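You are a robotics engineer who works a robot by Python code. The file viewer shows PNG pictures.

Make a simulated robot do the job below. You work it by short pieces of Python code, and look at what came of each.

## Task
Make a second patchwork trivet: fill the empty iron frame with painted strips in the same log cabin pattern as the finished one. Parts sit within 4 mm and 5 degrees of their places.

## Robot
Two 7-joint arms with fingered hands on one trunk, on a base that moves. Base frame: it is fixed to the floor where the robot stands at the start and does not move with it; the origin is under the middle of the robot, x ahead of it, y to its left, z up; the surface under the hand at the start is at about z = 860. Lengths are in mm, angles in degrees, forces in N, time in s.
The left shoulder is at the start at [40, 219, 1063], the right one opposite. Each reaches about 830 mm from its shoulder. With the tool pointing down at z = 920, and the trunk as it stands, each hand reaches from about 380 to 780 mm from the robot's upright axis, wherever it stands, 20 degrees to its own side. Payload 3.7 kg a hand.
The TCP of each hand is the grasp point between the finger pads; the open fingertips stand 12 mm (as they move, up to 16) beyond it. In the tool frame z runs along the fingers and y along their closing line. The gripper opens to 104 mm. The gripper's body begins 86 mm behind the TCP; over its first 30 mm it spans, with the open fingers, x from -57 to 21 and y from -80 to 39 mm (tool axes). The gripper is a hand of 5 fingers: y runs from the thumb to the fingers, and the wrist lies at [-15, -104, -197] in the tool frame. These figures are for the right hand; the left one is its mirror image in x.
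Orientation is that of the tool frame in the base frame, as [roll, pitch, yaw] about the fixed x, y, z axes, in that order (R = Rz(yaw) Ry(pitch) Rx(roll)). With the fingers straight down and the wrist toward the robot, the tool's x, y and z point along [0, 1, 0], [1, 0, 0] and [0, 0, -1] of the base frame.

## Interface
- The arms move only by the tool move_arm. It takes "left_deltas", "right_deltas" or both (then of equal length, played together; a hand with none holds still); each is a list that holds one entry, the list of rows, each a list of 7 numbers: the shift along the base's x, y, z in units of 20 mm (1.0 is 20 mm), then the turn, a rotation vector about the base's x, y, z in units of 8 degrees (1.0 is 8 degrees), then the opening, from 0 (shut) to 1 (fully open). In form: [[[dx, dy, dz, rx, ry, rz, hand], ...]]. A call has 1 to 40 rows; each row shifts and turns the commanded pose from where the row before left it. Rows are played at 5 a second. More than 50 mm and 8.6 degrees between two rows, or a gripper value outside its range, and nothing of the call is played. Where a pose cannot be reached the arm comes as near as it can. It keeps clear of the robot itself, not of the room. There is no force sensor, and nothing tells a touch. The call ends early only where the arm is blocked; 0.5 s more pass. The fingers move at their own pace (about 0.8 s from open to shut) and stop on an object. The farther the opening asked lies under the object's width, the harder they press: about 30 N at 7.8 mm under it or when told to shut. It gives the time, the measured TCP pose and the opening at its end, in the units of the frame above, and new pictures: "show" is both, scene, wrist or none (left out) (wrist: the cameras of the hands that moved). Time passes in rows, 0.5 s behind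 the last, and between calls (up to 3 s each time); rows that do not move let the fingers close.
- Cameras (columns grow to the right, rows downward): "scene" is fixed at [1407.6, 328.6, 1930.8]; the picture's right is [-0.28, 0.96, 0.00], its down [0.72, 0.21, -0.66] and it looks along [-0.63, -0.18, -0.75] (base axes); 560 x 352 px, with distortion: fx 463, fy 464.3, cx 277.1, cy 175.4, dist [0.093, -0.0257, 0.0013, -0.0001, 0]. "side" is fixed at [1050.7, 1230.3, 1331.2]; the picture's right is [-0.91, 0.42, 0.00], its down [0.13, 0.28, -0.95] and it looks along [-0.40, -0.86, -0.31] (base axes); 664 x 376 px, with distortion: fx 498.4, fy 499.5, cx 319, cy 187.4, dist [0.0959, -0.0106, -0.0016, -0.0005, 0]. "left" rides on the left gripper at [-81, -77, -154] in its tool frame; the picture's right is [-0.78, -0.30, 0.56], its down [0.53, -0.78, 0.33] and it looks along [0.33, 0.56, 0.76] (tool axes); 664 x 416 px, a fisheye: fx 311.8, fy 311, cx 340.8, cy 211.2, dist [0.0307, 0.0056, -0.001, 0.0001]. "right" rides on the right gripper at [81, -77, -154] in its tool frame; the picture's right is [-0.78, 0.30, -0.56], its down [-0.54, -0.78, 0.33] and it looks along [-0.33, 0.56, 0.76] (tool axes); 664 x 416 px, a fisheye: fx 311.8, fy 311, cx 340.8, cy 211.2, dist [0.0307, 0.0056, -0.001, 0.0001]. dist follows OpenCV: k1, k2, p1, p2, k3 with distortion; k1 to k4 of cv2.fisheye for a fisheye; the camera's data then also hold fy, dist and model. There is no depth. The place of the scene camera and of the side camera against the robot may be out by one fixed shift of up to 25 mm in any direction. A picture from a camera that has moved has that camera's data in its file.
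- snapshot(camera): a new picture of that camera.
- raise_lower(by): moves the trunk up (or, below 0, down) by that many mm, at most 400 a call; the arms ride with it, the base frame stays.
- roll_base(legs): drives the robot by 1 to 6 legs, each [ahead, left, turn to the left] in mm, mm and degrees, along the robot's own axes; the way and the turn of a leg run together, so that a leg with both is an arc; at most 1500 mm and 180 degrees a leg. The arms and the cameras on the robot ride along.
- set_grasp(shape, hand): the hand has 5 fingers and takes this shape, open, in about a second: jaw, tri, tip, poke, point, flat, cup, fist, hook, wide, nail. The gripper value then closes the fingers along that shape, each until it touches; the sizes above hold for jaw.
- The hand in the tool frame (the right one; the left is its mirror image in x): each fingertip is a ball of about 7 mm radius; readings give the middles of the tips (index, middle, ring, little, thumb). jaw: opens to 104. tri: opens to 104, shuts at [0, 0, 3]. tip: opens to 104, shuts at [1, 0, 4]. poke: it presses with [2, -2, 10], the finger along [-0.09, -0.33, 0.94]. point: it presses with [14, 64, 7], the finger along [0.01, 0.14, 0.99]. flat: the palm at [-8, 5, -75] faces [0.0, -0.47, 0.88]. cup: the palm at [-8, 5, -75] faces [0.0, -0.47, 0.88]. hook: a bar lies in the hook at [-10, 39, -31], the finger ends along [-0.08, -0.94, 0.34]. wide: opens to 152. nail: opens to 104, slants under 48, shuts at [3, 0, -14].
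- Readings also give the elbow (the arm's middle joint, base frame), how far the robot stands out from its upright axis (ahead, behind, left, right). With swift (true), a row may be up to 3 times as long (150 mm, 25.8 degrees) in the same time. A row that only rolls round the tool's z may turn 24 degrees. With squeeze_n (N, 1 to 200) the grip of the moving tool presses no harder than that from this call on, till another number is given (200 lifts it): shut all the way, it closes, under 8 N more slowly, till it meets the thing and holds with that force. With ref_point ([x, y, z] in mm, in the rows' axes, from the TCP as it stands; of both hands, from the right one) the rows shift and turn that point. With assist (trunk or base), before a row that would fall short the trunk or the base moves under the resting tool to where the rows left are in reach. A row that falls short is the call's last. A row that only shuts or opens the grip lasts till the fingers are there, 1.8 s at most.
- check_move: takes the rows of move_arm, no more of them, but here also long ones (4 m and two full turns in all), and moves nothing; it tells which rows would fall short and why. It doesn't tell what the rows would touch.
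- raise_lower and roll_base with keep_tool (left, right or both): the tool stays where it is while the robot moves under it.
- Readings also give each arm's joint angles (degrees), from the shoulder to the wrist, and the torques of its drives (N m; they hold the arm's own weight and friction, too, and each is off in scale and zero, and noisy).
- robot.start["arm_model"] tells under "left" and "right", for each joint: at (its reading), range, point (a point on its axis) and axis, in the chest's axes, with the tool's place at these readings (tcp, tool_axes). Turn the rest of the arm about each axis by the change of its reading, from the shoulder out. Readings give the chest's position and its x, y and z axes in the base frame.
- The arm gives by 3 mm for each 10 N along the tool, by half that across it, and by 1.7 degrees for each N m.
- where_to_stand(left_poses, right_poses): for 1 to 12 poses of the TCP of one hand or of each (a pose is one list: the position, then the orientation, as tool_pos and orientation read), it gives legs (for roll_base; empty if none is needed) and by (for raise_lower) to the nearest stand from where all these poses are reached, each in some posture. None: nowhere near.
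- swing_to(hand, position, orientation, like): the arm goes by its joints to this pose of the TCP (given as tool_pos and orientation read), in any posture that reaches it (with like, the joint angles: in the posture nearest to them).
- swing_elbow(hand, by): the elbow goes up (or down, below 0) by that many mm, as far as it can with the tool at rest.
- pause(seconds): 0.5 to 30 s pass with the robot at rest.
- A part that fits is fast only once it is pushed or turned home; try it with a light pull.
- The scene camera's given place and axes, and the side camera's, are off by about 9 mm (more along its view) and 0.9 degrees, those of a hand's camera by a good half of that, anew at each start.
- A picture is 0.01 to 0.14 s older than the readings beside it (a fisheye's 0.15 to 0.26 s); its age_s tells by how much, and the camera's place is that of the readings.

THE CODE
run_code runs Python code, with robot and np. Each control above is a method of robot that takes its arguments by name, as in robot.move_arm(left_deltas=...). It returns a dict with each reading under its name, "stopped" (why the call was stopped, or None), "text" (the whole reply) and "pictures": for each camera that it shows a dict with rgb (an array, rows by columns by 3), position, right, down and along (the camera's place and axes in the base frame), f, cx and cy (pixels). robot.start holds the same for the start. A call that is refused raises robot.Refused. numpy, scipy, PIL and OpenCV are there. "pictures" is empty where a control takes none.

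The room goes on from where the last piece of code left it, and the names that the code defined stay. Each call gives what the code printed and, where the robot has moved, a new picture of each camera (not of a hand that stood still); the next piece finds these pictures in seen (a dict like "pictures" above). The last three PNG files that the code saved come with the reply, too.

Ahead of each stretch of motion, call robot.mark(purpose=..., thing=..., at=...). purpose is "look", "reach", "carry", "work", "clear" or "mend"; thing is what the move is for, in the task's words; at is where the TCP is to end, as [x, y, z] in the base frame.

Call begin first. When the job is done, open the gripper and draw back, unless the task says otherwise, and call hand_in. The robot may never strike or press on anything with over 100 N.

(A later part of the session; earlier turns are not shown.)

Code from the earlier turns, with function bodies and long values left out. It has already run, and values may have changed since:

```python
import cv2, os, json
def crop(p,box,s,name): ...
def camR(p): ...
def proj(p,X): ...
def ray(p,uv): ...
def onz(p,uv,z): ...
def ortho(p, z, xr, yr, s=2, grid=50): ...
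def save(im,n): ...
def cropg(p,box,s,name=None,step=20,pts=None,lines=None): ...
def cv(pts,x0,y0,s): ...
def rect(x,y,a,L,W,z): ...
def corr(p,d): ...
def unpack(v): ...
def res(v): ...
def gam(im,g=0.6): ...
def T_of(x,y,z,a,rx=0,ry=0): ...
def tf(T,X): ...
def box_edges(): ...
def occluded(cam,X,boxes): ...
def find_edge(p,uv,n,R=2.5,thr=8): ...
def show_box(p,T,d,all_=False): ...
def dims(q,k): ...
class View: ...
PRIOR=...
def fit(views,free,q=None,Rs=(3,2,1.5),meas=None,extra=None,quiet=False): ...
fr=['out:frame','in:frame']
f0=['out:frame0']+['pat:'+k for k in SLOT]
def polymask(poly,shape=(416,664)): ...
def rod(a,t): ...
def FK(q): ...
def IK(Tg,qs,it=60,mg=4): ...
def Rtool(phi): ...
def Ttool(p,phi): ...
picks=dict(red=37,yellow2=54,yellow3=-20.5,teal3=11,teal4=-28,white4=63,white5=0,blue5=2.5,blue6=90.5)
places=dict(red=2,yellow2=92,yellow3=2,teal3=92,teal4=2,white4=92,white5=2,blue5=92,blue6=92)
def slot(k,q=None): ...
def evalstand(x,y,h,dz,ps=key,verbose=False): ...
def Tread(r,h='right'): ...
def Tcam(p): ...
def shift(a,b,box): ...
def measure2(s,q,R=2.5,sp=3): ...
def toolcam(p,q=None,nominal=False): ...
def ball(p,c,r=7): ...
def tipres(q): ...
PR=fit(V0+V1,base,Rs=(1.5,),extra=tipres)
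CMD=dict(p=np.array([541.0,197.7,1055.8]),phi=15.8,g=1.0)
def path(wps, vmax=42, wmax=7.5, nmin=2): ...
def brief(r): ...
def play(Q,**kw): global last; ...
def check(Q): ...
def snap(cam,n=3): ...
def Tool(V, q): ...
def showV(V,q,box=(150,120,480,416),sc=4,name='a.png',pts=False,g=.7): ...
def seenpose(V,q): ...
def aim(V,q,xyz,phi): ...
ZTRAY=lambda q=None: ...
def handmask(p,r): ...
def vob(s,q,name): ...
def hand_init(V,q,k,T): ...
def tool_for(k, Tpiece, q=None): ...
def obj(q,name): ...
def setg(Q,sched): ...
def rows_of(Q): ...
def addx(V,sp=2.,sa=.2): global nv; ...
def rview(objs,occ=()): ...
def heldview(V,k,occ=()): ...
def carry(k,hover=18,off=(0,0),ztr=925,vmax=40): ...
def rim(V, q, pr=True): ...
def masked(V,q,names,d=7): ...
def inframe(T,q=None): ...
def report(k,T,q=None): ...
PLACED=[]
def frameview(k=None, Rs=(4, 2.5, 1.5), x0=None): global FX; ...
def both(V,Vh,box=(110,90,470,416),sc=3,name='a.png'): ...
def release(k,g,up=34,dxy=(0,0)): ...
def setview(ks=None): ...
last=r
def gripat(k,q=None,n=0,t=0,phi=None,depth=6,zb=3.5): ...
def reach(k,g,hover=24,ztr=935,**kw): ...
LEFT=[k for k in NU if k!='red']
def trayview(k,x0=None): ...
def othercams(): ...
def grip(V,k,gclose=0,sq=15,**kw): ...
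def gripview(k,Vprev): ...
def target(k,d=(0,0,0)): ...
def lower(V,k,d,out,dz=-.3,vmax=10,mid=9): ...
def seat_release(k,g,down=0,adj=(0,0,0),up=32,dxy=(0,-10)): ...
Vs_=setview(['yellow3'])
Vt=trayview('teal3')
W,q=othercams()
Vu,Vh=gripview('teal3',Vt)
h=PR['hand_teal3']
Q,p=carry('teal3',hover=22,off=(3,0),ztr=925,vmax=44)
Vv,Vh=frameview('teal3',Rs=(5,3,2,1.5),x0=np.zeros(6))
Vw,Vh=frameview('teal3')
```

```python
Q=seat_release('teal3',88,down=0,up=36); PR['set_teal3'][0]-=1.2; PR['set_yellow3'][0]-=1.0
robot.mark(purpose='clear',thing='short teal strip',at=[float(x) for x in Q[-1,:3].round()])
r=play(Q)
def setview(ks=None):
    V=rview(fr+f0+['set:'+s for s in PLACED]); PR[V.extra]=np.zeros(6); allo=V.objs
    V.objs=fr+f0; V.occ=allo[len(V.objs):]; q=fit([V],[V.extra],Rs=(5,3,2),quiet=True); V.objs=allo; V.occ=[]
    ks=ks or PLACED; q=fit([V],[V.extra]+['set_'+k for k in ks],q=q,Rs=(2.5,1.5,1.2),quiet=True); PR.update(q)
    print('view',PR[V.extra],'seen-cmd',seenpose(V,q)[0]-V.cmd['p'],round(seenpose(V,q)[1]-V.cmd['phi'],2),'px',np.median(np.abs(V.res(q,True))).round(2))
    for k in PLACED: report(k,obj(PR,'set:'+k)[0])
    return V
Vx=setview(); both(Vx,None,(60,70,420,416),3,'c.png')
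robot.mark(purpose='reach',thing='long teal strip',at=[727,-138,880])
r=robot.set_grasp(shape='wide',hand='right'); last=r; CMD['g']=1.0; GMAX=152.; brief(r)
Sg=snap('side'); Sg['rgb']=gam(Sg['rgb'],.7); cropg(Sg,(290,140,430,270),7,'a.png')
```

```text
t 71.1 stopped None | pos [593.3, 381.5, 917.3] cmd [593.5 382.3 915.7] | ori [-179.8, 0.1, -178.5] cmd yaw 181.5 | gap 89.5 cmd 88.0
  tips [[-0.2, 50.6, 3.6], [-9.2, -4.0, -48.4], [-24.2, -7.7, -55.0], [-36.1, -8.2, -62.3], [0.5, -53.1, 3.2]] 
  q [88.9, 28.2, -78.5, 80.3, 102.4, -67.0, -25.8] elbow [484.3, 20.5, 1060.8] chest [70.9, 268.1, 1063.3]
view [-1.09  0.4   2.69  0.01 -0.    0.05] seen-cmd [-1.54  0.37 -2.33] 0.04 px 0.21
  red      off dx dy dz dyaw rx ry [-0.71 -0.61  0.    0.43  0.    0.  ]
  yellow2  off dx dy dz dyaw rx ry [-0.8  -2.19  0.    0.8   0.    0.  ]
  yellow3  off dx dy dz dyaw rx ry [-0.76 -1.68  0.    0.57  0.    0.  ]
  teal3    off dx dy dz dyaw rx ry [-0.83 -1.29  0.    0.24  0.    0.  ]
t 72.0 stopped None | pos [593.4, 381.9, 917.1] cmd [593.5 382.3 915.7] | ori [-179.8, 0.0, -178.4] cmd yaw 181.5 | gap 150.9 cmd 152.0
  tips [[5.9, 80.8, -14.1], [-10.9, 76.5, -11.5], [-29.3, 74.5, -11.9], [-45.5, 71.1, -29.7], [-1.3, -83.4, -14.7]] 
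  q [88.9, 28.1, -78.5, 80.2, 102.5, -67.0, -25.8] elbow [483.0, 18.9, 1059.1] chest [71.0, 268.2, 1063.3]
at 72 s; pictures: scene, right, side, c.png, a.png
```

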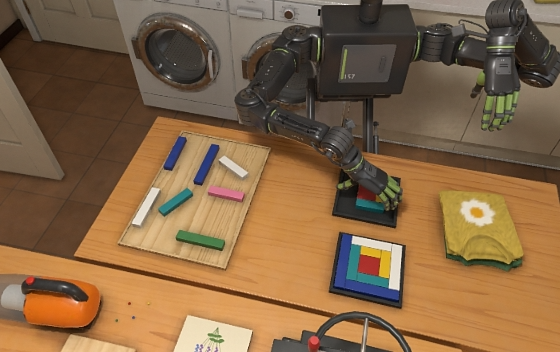

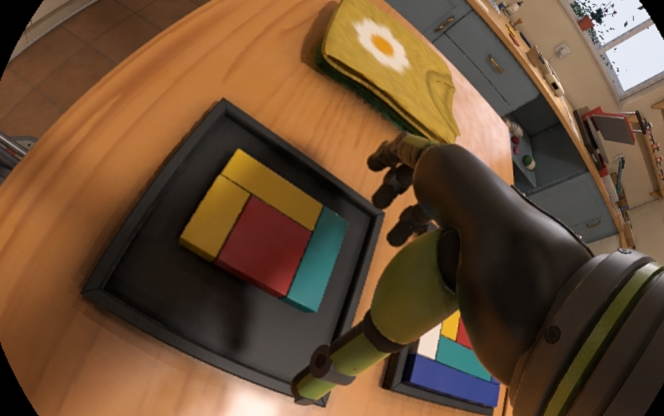

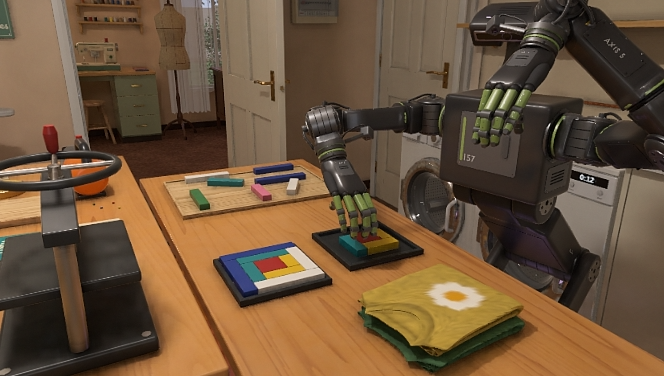

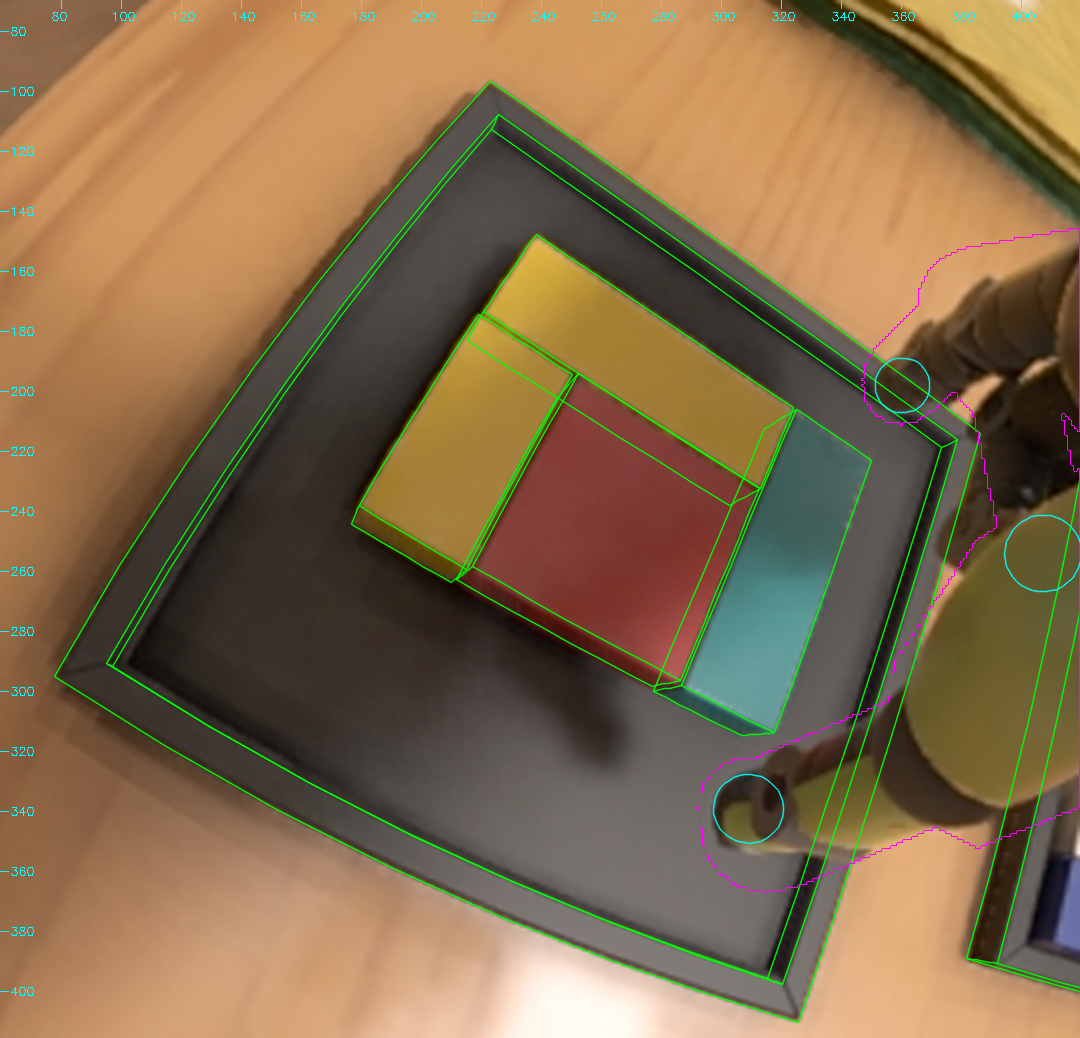

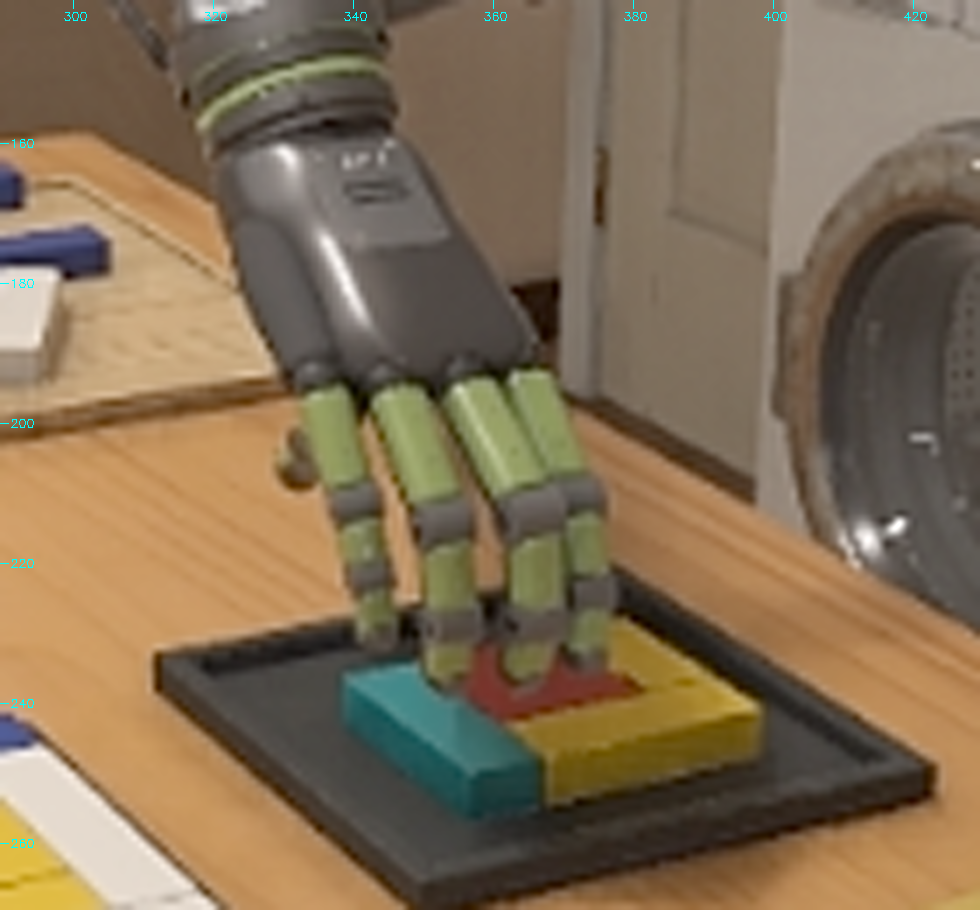

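```python
def handmask(p,r):
    m=np.zeros((416,664),np.uint8); pc=toolcam(p); tp=np.array(r['right_fingertips']); uv=proj(pc,tp); wide=r['right_shape'] in('jaw','wide')
    cv2.fillPoly(m,[np.array([(408,165),(425,141),(460,141),(590,248),(664,250),(664,416),(505,416),(470,360),(452,312),(420,338),(385,352),(352,335),(358,290),(385,250),(425,222),(410,200)],np.int32)],1)
    I=lambda a:tuple(int(x) for x in a); o=np.clip((tp[0,1]-45)/35,0,1)
    for i,pip,kn in((0,(388+8*o,172-22*o),(425,163)),(1,(395,190-15*o),(425,185))):
        cv2.circle(m,I(uv[i]),13,1,-1); cv2.line(m,I(uv[i]+[1,-2]),I(pip),1,28); cv2.line(m,I(pip),kn,1,40)
    if wide:
        for i in(2,3): cv2.circle(m,I(uv[i]),13,1,-1); cv2.line(m,I(uv[i]),(420,200),1,28)
    else: cv2.fillPoly(m,[np.array([(378,205),(420,190),(420,240),(380,268),(369,255)],np.int32)],1)
    cv2.circle(m,I(uv[4]+[0,2]),17,1,-1); cv2.line(m,I(uv[4]+[8,2]),(385,315+int(8*o)),1,44)
    yy,xx=np.mgrid[:416,:664]; m[np.hypot(xx-340,yy-211)>355]=1
    return m>0
Q,p=reach('teal4',113,hover=23,n=3,zb=2.5); print(Q[-3:]); check(Q)
r=play(Q)
Vy=trayview('teal4'); showV(Vy,PR,(110,60,500,416),3)
W,q=othercams(); W.objs=fr+['set:'+s for s in PLACED]; W.draw(q,(495,85,664,265),5,'b.png',g=.7)
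```

```text
[[ 720.87 -100.87  924.07  -23.37  113.  ]
 [ 727.67 -126.66  910.3   -27.44  113.  ]
 [ 729.77 -134.63  904.53  -28.54  113.  ]]
every row is in reach
right fingertips at the last pose, as now bent (base frame): [[803.0, -169.0, 919.0], [793.0, -182.0, 916.0], [781.0, -198.0, 917.0], [770.0, -210.0, 936.0], [656.0, -97.0, 919.0]]
t 76.9 stopped None | pos [728.8, -133.9, 904.6] cmd [ 729.8 -134.6  904.5] | ori [-179.9, 0.3, 61.5] cmd yaw 61.5 | gap 111.9 cmd 113.0
  tips [[5.3, 62.5, 1.5], [-11.1, 64.1, 1.9], [-27.9, 63.8, -1.6], [-43.3, 62.1, -22.0], [-0.4, -63.2, -0.2]] 
  q [92.1, 73.6, -85.5, 80.3, 60.2, -73.6, 53.5] elbow [352.3, -190.6, 1068.0] chest [69.9, 269.5, 1064.6]
view [ 1.85  0.74  0.91  0.05  0.13 -0.02] seen-cmd [-1.52 -0.97  0.1 ] -0.02 px 0.24 teal4 [ 727.49 -137.63  151.29] [ 0.16  0.14 -0.18]
left camera [ 2.21 -0.02 -1.36  0.07  0.04 -0.02] 0.22
  red      off dx dy dz dyaw rx ry [-1.27 -0.94  0.    0.43  0.    0.  ]
  yellow2  off dx dy dz dyaw rx ry [-0.74 -2.02  0.    1.12  0.    0.  ]
  yellow3  off dx dy dz dyaw rx ry [-0.88 -1.61  0.    0.51  0.    0.  ]
  teal3    off dx dy dz dyaw rx ry [-1.13 -1.16  0.    0.37  0.    0.  ]
at 77 s; pictures: scene, right, side, a.png, b.png
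```

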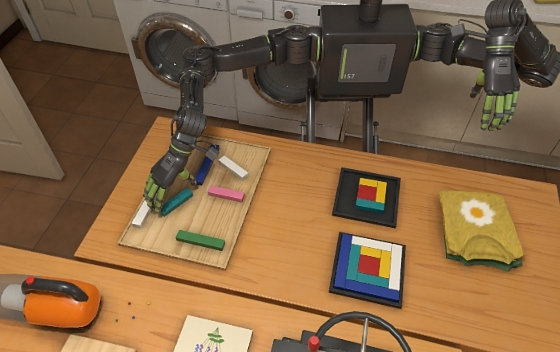

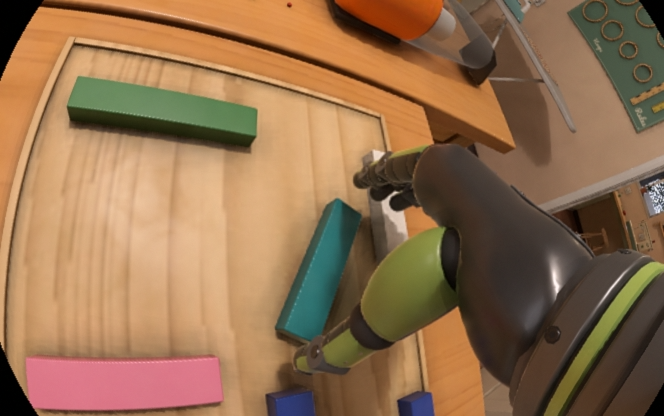

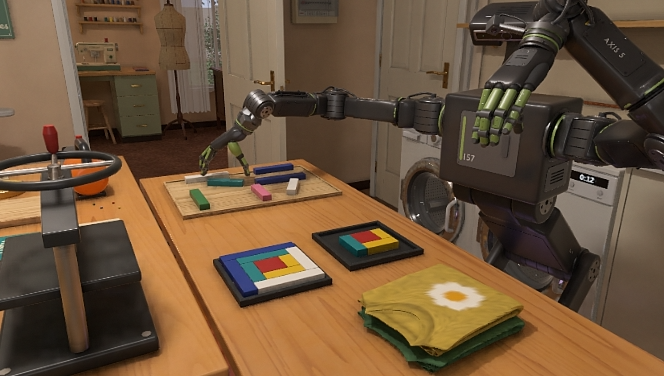

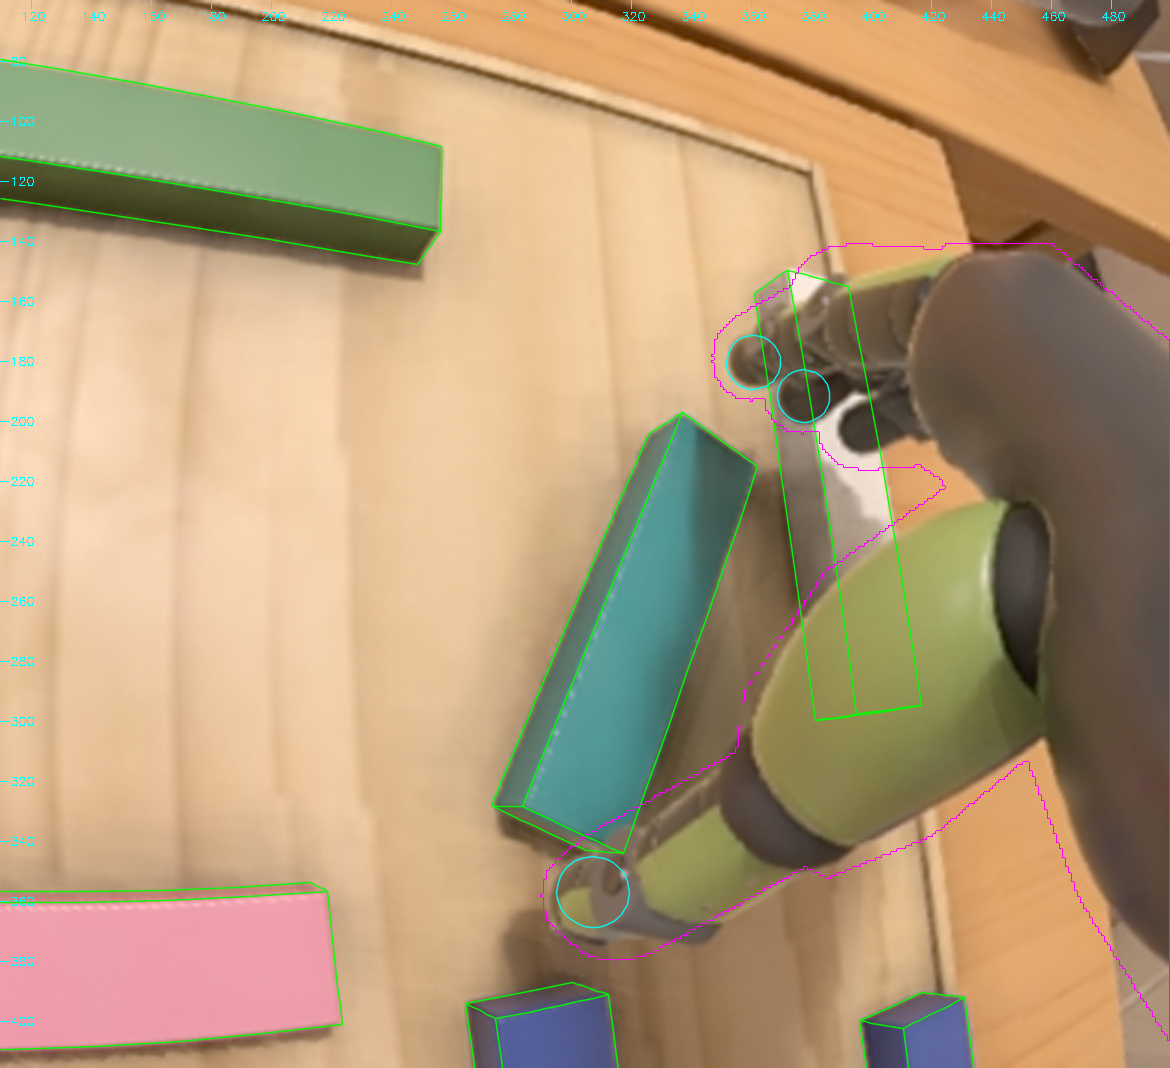

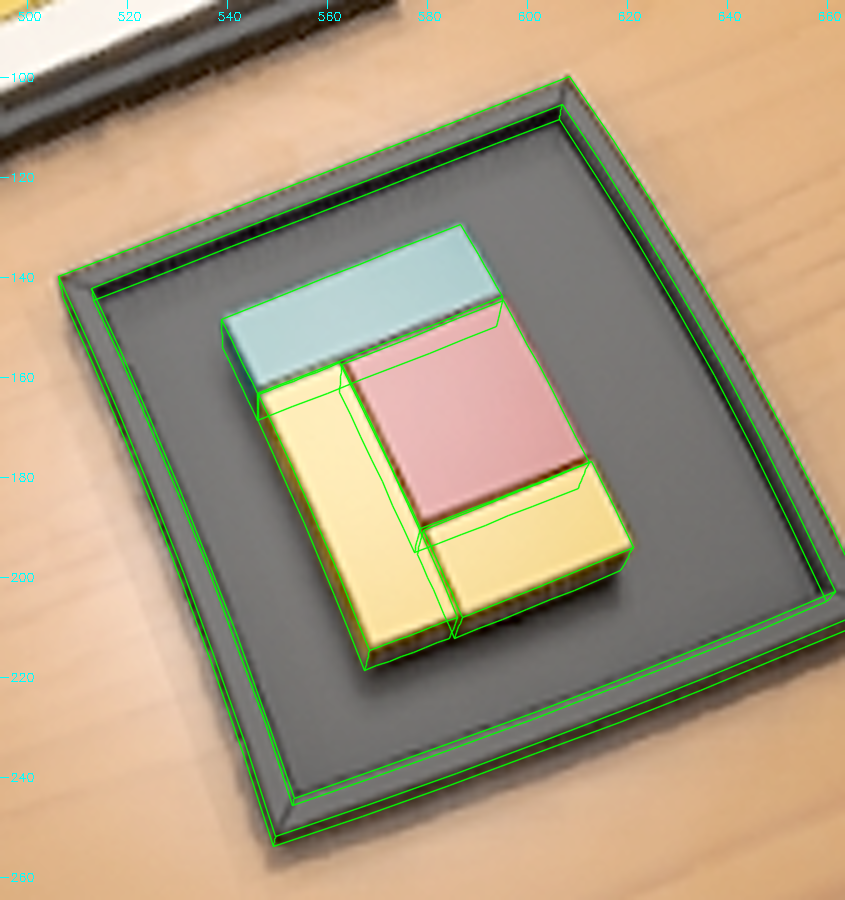

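```python
for k in PLACED: PR['set_'+k]=(PR['set_'+k]+q['set_'+k])/2
r=grip(Vy,'teal4',sq=12,n=2.6,t=-1.5,phi=1.5,depth=6.5,zb=3.0)
Vz,Vh=gripview('teal4',Vy); both(Vz,Vh,(220,110,470,400),4)
```

```text
[[ 729.35 -134.18  901.69  -27.91  113.  ]
 [ 728.87 -133.65  893.04  -27.19  113.  ]
 [ 728.87 -133.65  884.33  -27.19  113.  ]
 [ 728.87 -133.65  881.43  -27.19  113.  ]
 [ 728.87 -133.65  881.43  -27.19  113.  ]
 [ 728.87 -133.65  881.43  -27.19    0.  ]]
t 78.9 stopped None | pos [728.6, -134.1, 882.3] cmd [ 728.9 -133.7  881.4] | ori [-179.8, 0.3, 62.7] cmd yaw 62.8 | gap 103.1 cmd 0.0
  tips [[6.1, 57.5, 3.5], [-10.8, 56.8, 4.1], [-26.5, 53.3, 1.3], [-42.6, 53.6, -17.0], [-0.1, -61.6, 1.4]] 
  q [89.3, 74.3, -86.0, 80.8, 60.1, -70.1, 53.8] elbow [351.6, -192.6, 1065.1] chest [69.9, 269.5, 1064.6]
view [-0.29  0.77 -1.19 -0.15 -0.26 -0.11] seen-cmd [-1.48 -0.37  1.1 ] -0.03 px 0.33
expected [-3.16 -1.72  2.51 88.51 -0.1   0.51]
hand_teal4 [-3.6  -0.22  2.47 89.51  0.31  0.52] +- [0.33 0.36 0.6  0.68 0.69 1.28]
median px [('right', 66, 0.19)]
at 79 s; pictures: scene, right, side, a.png
```

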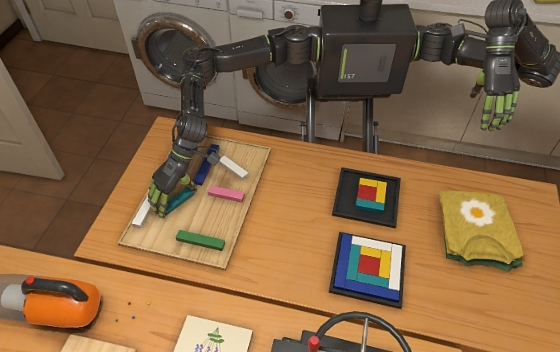

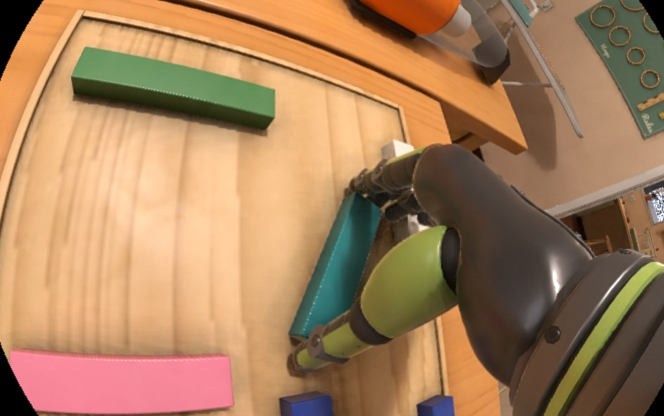

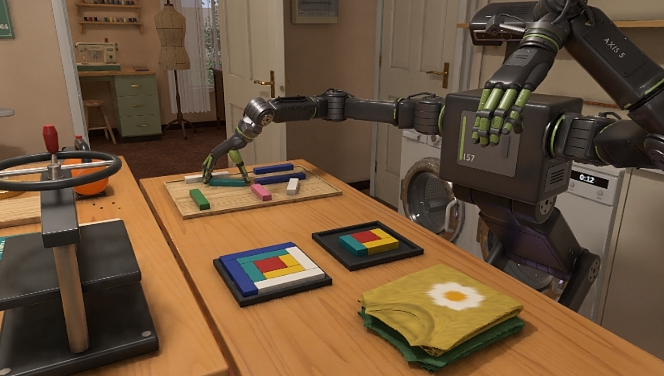

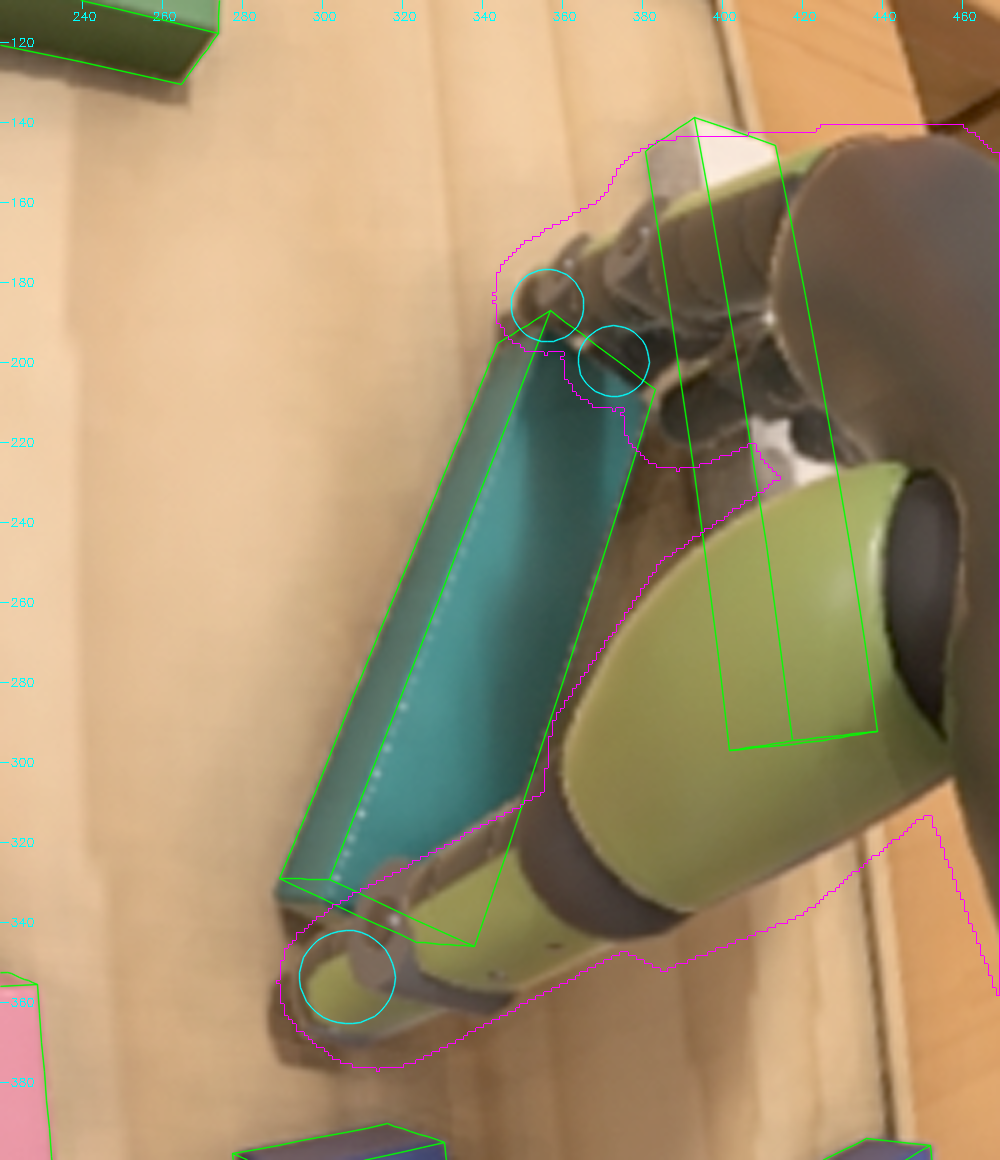

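```python
r2=robot.check_move(right_deltas=[[[0,0,0,0,0,0,0]]]); print(r2['text'])
import re
def tipsnow():
    t=robot.check_move(right_deltas=[[[0,0,0,0,0,0,round(CMD['g'],4)]]])['text']; X=np.array(eval(re.search(r'\[\[.*\]\]',t).group(0)))
    return tf(np.linalg.inv(Ttool(CMD['p'],CMD['phi'])),X)
print(tipsnow())
A=snap('right'); print(np.std(A['fl']-Vz.p['fl']))
A['rgb']=gam(A['rgb'],.7)
a=cropg(A,(270,290,380,385),8,step=10); b=cropg(A,(325,150,435,245),8,step=10); save(np.hstack([a,b]),'a.png')
Sg=snap('side'); Sg['rgb']=gam(Sg['rgb'],.7); ps=corr(Sg,PR['cam_side']); tp=tf(Tool(Vz,PR),np.array(last['right_fingertips'])[[0,1,4]])
save(np.vstack([cropg(ps,(190,135,270,195),12,step=10),cropg(ps,(190,135,270,195),12,step=10,lines=[ball(ps,t) for t in tp])]),'b.png')
```

```text
every row is in reach
right fingertips at the last pose, as now bent (base frame): [[783.0, -156.0, 879.0], [774.0, -170.0, 878.0], [763.0, -183.0, 881.0], [756.0, -197.0, 899.0], [675.0, -107.0, 881.0]]
[[  4.86  58.36   2.43]
 [-11.71  56.75   3.43]
 [-28.3   52.9    0.43]
 [-43.95  53.07 -17.57]
 [ -0.91 -60.1    0.43]]
1.6006915456203563
at 79 s; pictures: scene, side, a.png, b.png
```

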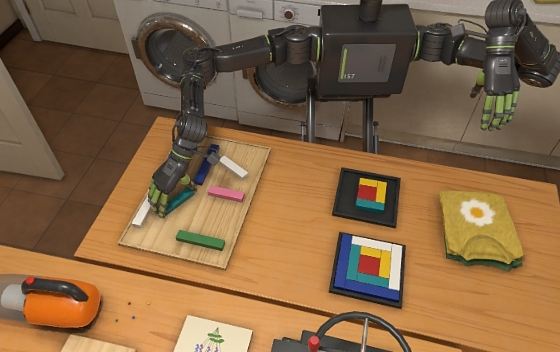

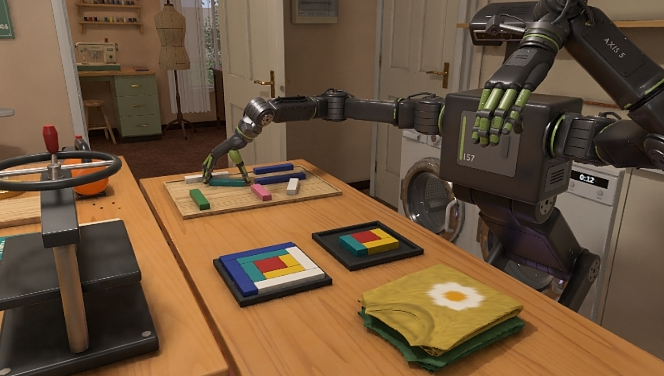

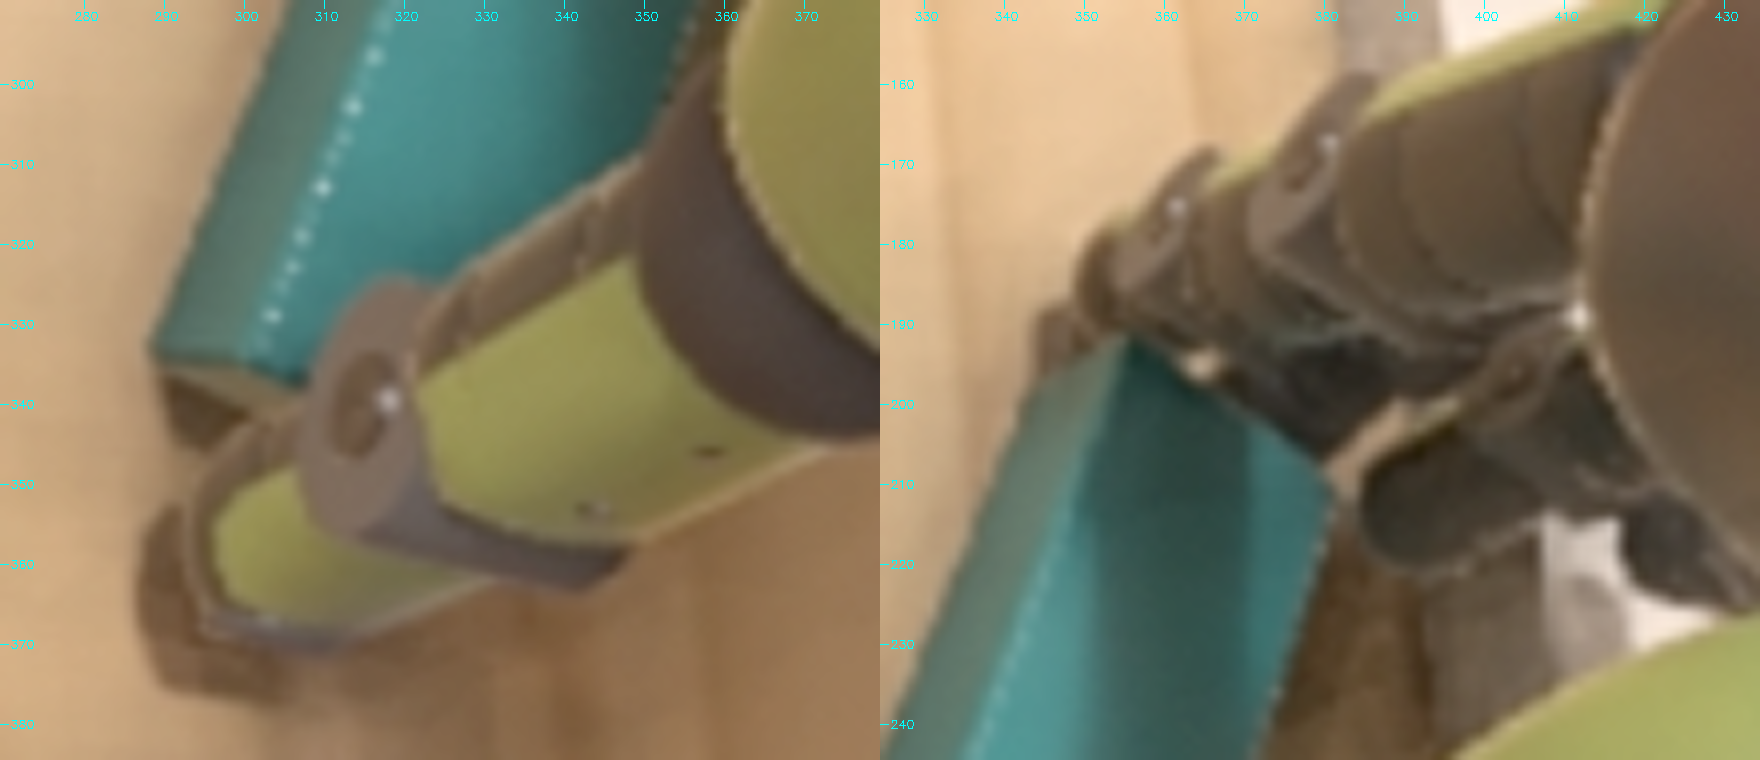

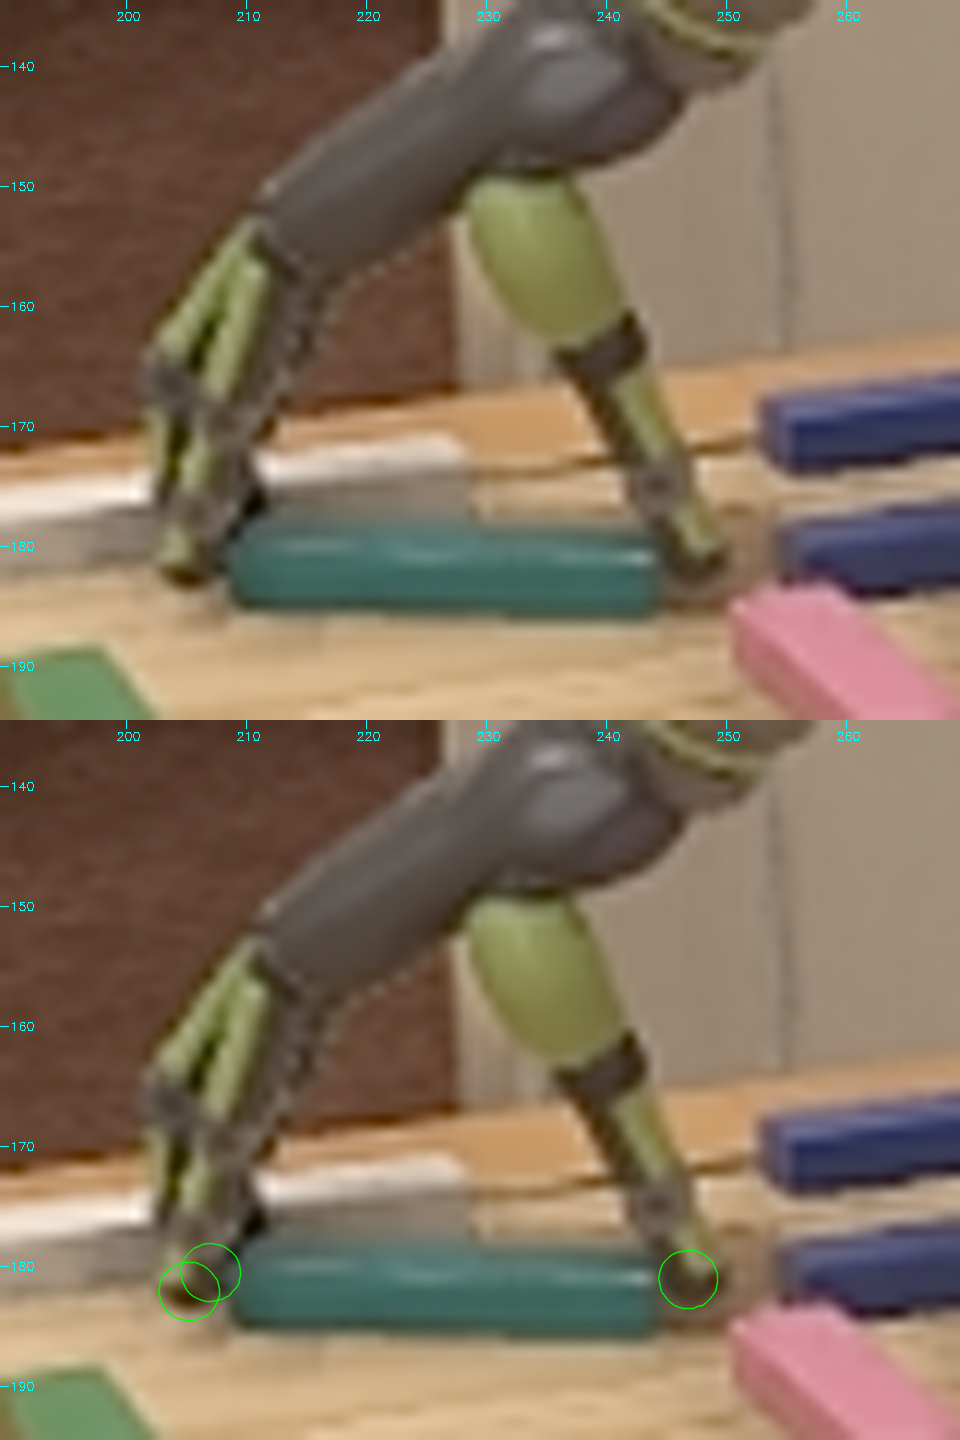

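```python
PRIOR['hand_teal4'][0][1]=2.5; PR['hand_teal4'][1]=2.5
def hfit(V,k,Rs=(3,2,1.5),d=4):
    Vh=heldview(V,k); q=fit([Vh],['hand_'+k],Rs=Rs); PR.update(q); return Vh
Vh=hfit(Vz,'teal4')
p,_=tool_for('teal4',slot('teal4'))
robot.mark(purpose='carry',thing='long teal strip',at=[float(x) for x in p.round()])
s=CMD['p']; Q=np.array([[s[0],s[1],s[2]+dz,CMD['phi'],0] for dz in (3,8,12)]); r=play(Q)
V2=rview([]); PR[V2.extra]=PR[Vz.extra].copy(); Vh=hfit(V2,'teal4'); showV(Vh,PR,(250,150,450,390),4,pts=True)
```

```text
hand_teal4 [-3.63  3.22  2.08 89.51 -0.15  0.92] +- [0.33 0.25 0.61 0.71 0.72 1.27]
median px [('right', 67, 0.32)]
t 80.0 stopped None | pos [727.8, -134.0, 895.2] cmd [ 728.9 -133.7  893.4] | ori [179.9, -0.1, 62.9] cmd yaw 62.8 | gap 92.0 cmd 0.0
  tips [[6.1, 49.3, 6.3], [-11.4, 49.1, 4.2], [-27.3, 48.4, 0.8], [-41.8, 47.9, -14.9], [-0.4, -46.2, 4.5]] 
  q [90.5, 74.3, -85.0, 80.8, 60.5, -71.7, 52.9] elbow [351.9, -191.1, 1065.4] chest [69.6, 269.7, 1064.6]
hand_teal4 [-3.94  3.55  2.31 91.27 -0.61  0.08] +- [0.38 0.25 0.64 0.83 1.04 1.34]
median px [('right', 22, 0.27)]
at 80 s; pictures: scene, right, side, a.png
```

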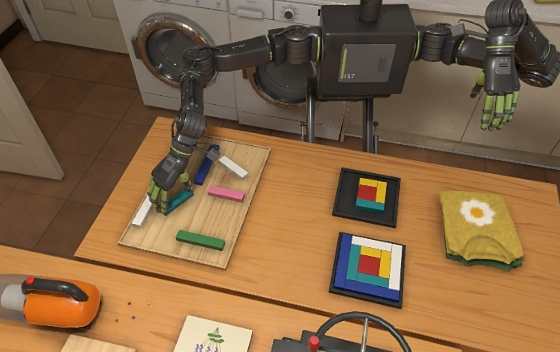

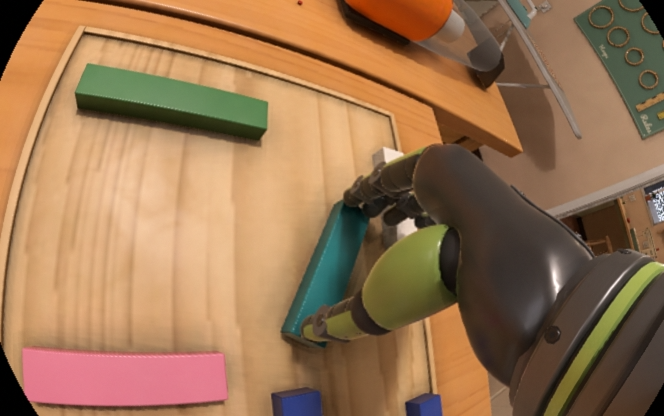

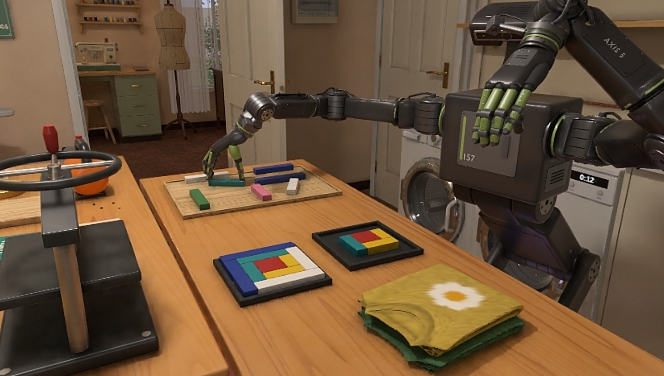

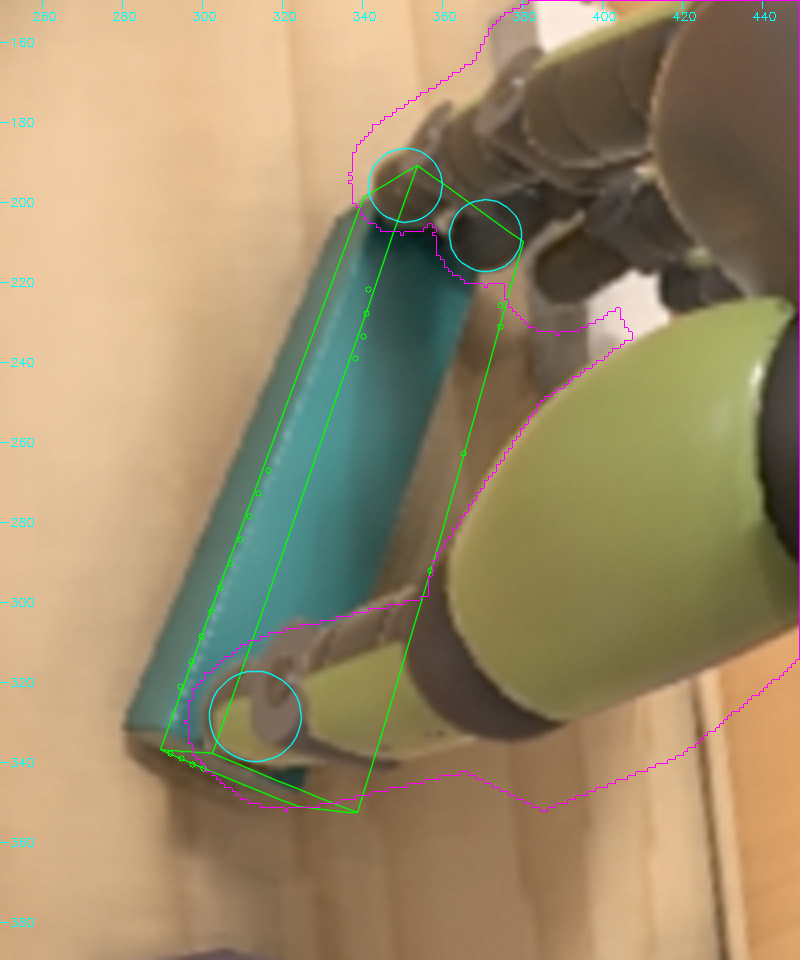

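```python
picks.update(teal4=61.3,white4=-26.7,white5=90.5,blue5=92.6,blue6=90.7); places.update(teal4=92,white4=2,white5=92,blue5=2,blue6=92)
rest=['teal4','white4','white5','blue5','blue6']
poses=[('p'+k,[*PR[k][:2],883],picks[k]) for k in rest]+[('s'+k,[*slot(k)[:2,3],892],places[k]) for k in rest]
print([p[0] for p in poses]); print('now',evalstand(70,268,16,0,poses).round())
for h in (25,35,45,55):
    for x in (70,90):
        for y in (0,40,80,120):
            m=evalstand(x,y,h,0,poses); print(h,x,y,m.round(),round(m.min()))
```

```text
['pteal4', 'pwhite4', 'pwhite5', 'pblue5', 'pblue6', 'steal4', 'swhite4', 'swhite5', 'sblue5', 'sblue6']
now [   9.   15. -137.    9.   23.   41.   24.   42.   27.   40.]
25 70 0 [  42.   14.   17.   37.   36.   24.   -5. -139. -223.   29.] -223
25 70 40 [ 41.  12.   5.  35.  37.  32.  10.   7. -17.  37.] -17
25 70 80 [ 40.  10. -13.  33.  39.  39.  17.  20.  15.  44.] -13
25 70 120 [ 38.   9. -27.  33.  38.  44.  22.  28.  24.  43.] -27
25 90 0 [  43.   13.   20.   34.   31.   25.  -11. -145. -244.   30.] -244
25 90 40 [43. 11. 17. 35. 32. 33.  9. 10.  4. 38.] 4
25 90 80 [42.  9. 13. 34. 34. 40. 16. 21. 16. 44.] 9
25 90 120 [ 41.   6. -13.  33.  37.  44.  22.  29.  25.  44.] -13
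35 70 0 [51.  7. 20. 34. 29. 40. 15. 16.  8. 45.] 7
35 70 40 [53.  5. 16. 32. 31. 44. 20. 27. 22. 44.] 5
35 70 80 [47.  4. 12. 29. 34. 44. 21. 36. 23. 43.] 4
35 70 120 [ 43.   3. -16.  28.  36.  43.  21.  43.  22.  43.] -16
35 90 0 [51.  7. 22. 29. 25. 40. 14. 18. 11. 45.] 7
35 90 40 [51.  4. 20. 28. 27. 45. 20. 28. 23. 44.] 4
35 90 80 [46.  1. 16. 26. 30. 44. 21. 36. 22. 44.] 1
35 90 120 [ 43. -22.  11.  25.  32.  44.  21.  44.  22.  41.] -22
45 70 0 [43. -8. 28. 18. 25. 44. 18. 35. 23. 44.] -8
45 70 40 [ 40. -13.  23.  16.  27.  44.  19.  44.  21.  44.] -13
45 70 80 [ 38. -28.  17.  14.  23.  44.  19.  45.  20.  42.] -28
45 70 120 [ 36. -47.  -2.  14.  20.  39.  19.  44.  20.  36.] -47
45 90 0 [ 40. -10.  32.  15.  21.  44.  18.  36.  21.  44.] -10
45 90 40 [ 37. -36.  27.  12.  23.  44.  19.  44.  20.  44.] -36
45 90 80 [ 35. -69.  22.  11.  20.  42.  19.  45.  20.  38.] -69
45 90 120 [ 33. -94.  15.  10.  16.  35.  19.  44.  19.  32.] -94
55 70 0 [ 28. -27.  26.   3.  15.  44.  17.  45.  19.  44.] -27
55 70 40 [ 25. -68.  21.   1.  11.  43.  17.  44.  18.  39.] -68
55 70 80 [ 23. -91.  15.  -7.   7.  36.  16.  44.  18.  33.] -91
55 70 120 [ 22. -94.  -6.  -7.   5.  31.  15.  44.  16.  28.] -94
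55 90 0 [ 25. -59.  27. -14.  12.  44.  17.  45.  18.  42.] -59
55 90 40 [  22. -112.   22.  -34.    7.   39.   17.   44.   18.   35.] -112
55 90 80 [  20. -140.   17.  -46.    4.   33.   17.   44.   17.   29.] -140
55 90 120 [  18. -144.   11.  -48.    1.   27.   16.   41.   16.   24.] -144
at 80 s; pictures: none, as the robot has not moved
```

```python
s=CMD['p']; p,a=gripat('teal4',t=0)
Q=setg(path([(s[0],s[1],912,CMD['phi']+10,0),(p[0]+1,p[1]+1,916,a,0)],wmax=8.4),[(0,104)]); print(Q)
check(np.vstack([Q,[*(p+[1,1,-1]),a,104]]))
robot.mark(purpose='mend',thing='long teal strip',at=[float(x) for x in p.round()])
r=play(Q)
r=robot.set_grasp(shape='tri',hand='right'); last=r; CMD['g']=1.0; GMAX=104.; brief(r)
V3=trayview('teal4'); showV(V3,PR,(110,60,500,416),3)
```

```text
[[ 728.87 -133.65  898.48  -25.33  104.  ]
 [ 728.87 -133.65  910.23  -19.75  104.  ]
 [ 728.87 -133.69  912.9   -11.58  104.  ]
 [ 728.85 -133.85  913.87   -3.4   104.  ]
 [ 728.82 -134.09  914.57    4.78  104.  ]
 [ 728.78 -134.39  915.07   12.96  104.  ]
 [ 728.74 -134.72  915.42   21.14  104.  ]
 [ 728.69 -135.08  915.67   29.32  104.  ]
 [ 728.64 -135.46  915.83   37.5   104.  ]
 [ 728.59 -135.86  915.93   45.67  104.  ]
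 [ 728.54 -136.26  915.99   53.85  104.  ]
 [ 728.51 -136.53  916.     59.43  104.  ]
 [ 728.49 -136.63  916.     61.29  104.  ]]
every row is in reach
right fingertips at the last pose, as now bent (base frame): [[747.0, -92.0, 876.0], [762.0, -100.0, 878.0], [775.0, -108.0, 881.0], [788.0, -116.0, 897.0], [706.0, -178.0, 877.0]]
t 83.5 stopped None | pos [727.9, -139.4, 917.3] cmd [ 728.5 -136.6  916. ] | ori [179.7, -0.1, 151.2] cmd yaw 151.3 | gap 97.7 cmd 104.0
  tips [[5.8, 58.8, 2.7], [-10.6, 58.7, 3.9], [-27.7, 60.2, 0.8], [-43.2, 57.4, -18.6], [-0.7, -58.5, 0.9]] 
  q [93.3, 55.2, -74.6, 20.1, 110.3, -91.2, -78.4] elbow [423.8, -120.5, 1081.2] chest [71.5, 266.6, 1063.1]
t 84.6 stopped None | pos [727.8, -139.4, 917.3] cmd [ 728.5 -136.6  916. ] | ori [179.7, -0.1, 151.2] cmd yaw 151.3 | gap 93.8 cmd 104.0
  tips [[7.7, 57.6, 2.9], [-9.6, 59.5, 3.6], [-24.9, -7.4, -49.7], [-35.3, -9.5, -56.1], [-0.7, -58.5, 0.9]] 
  q [93.3, 55.3, -74.6, 20.1, 110.3, -91.2, -78.4] elbow [423.5, -116.8, 1079.3] chest [71.5, 266.6, 1063.1]
view [ 0.28 -2.24 -0.8   0.02 -0.15  0.02] seen-cmd [-1.09  0.13  0.31] -0.06 px 0.26 teal4 [ 726.67 -137.64  151.62] [-0.82 -0.02  0.33]
at 86 s; pictures: scene, right, side, a.png
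```

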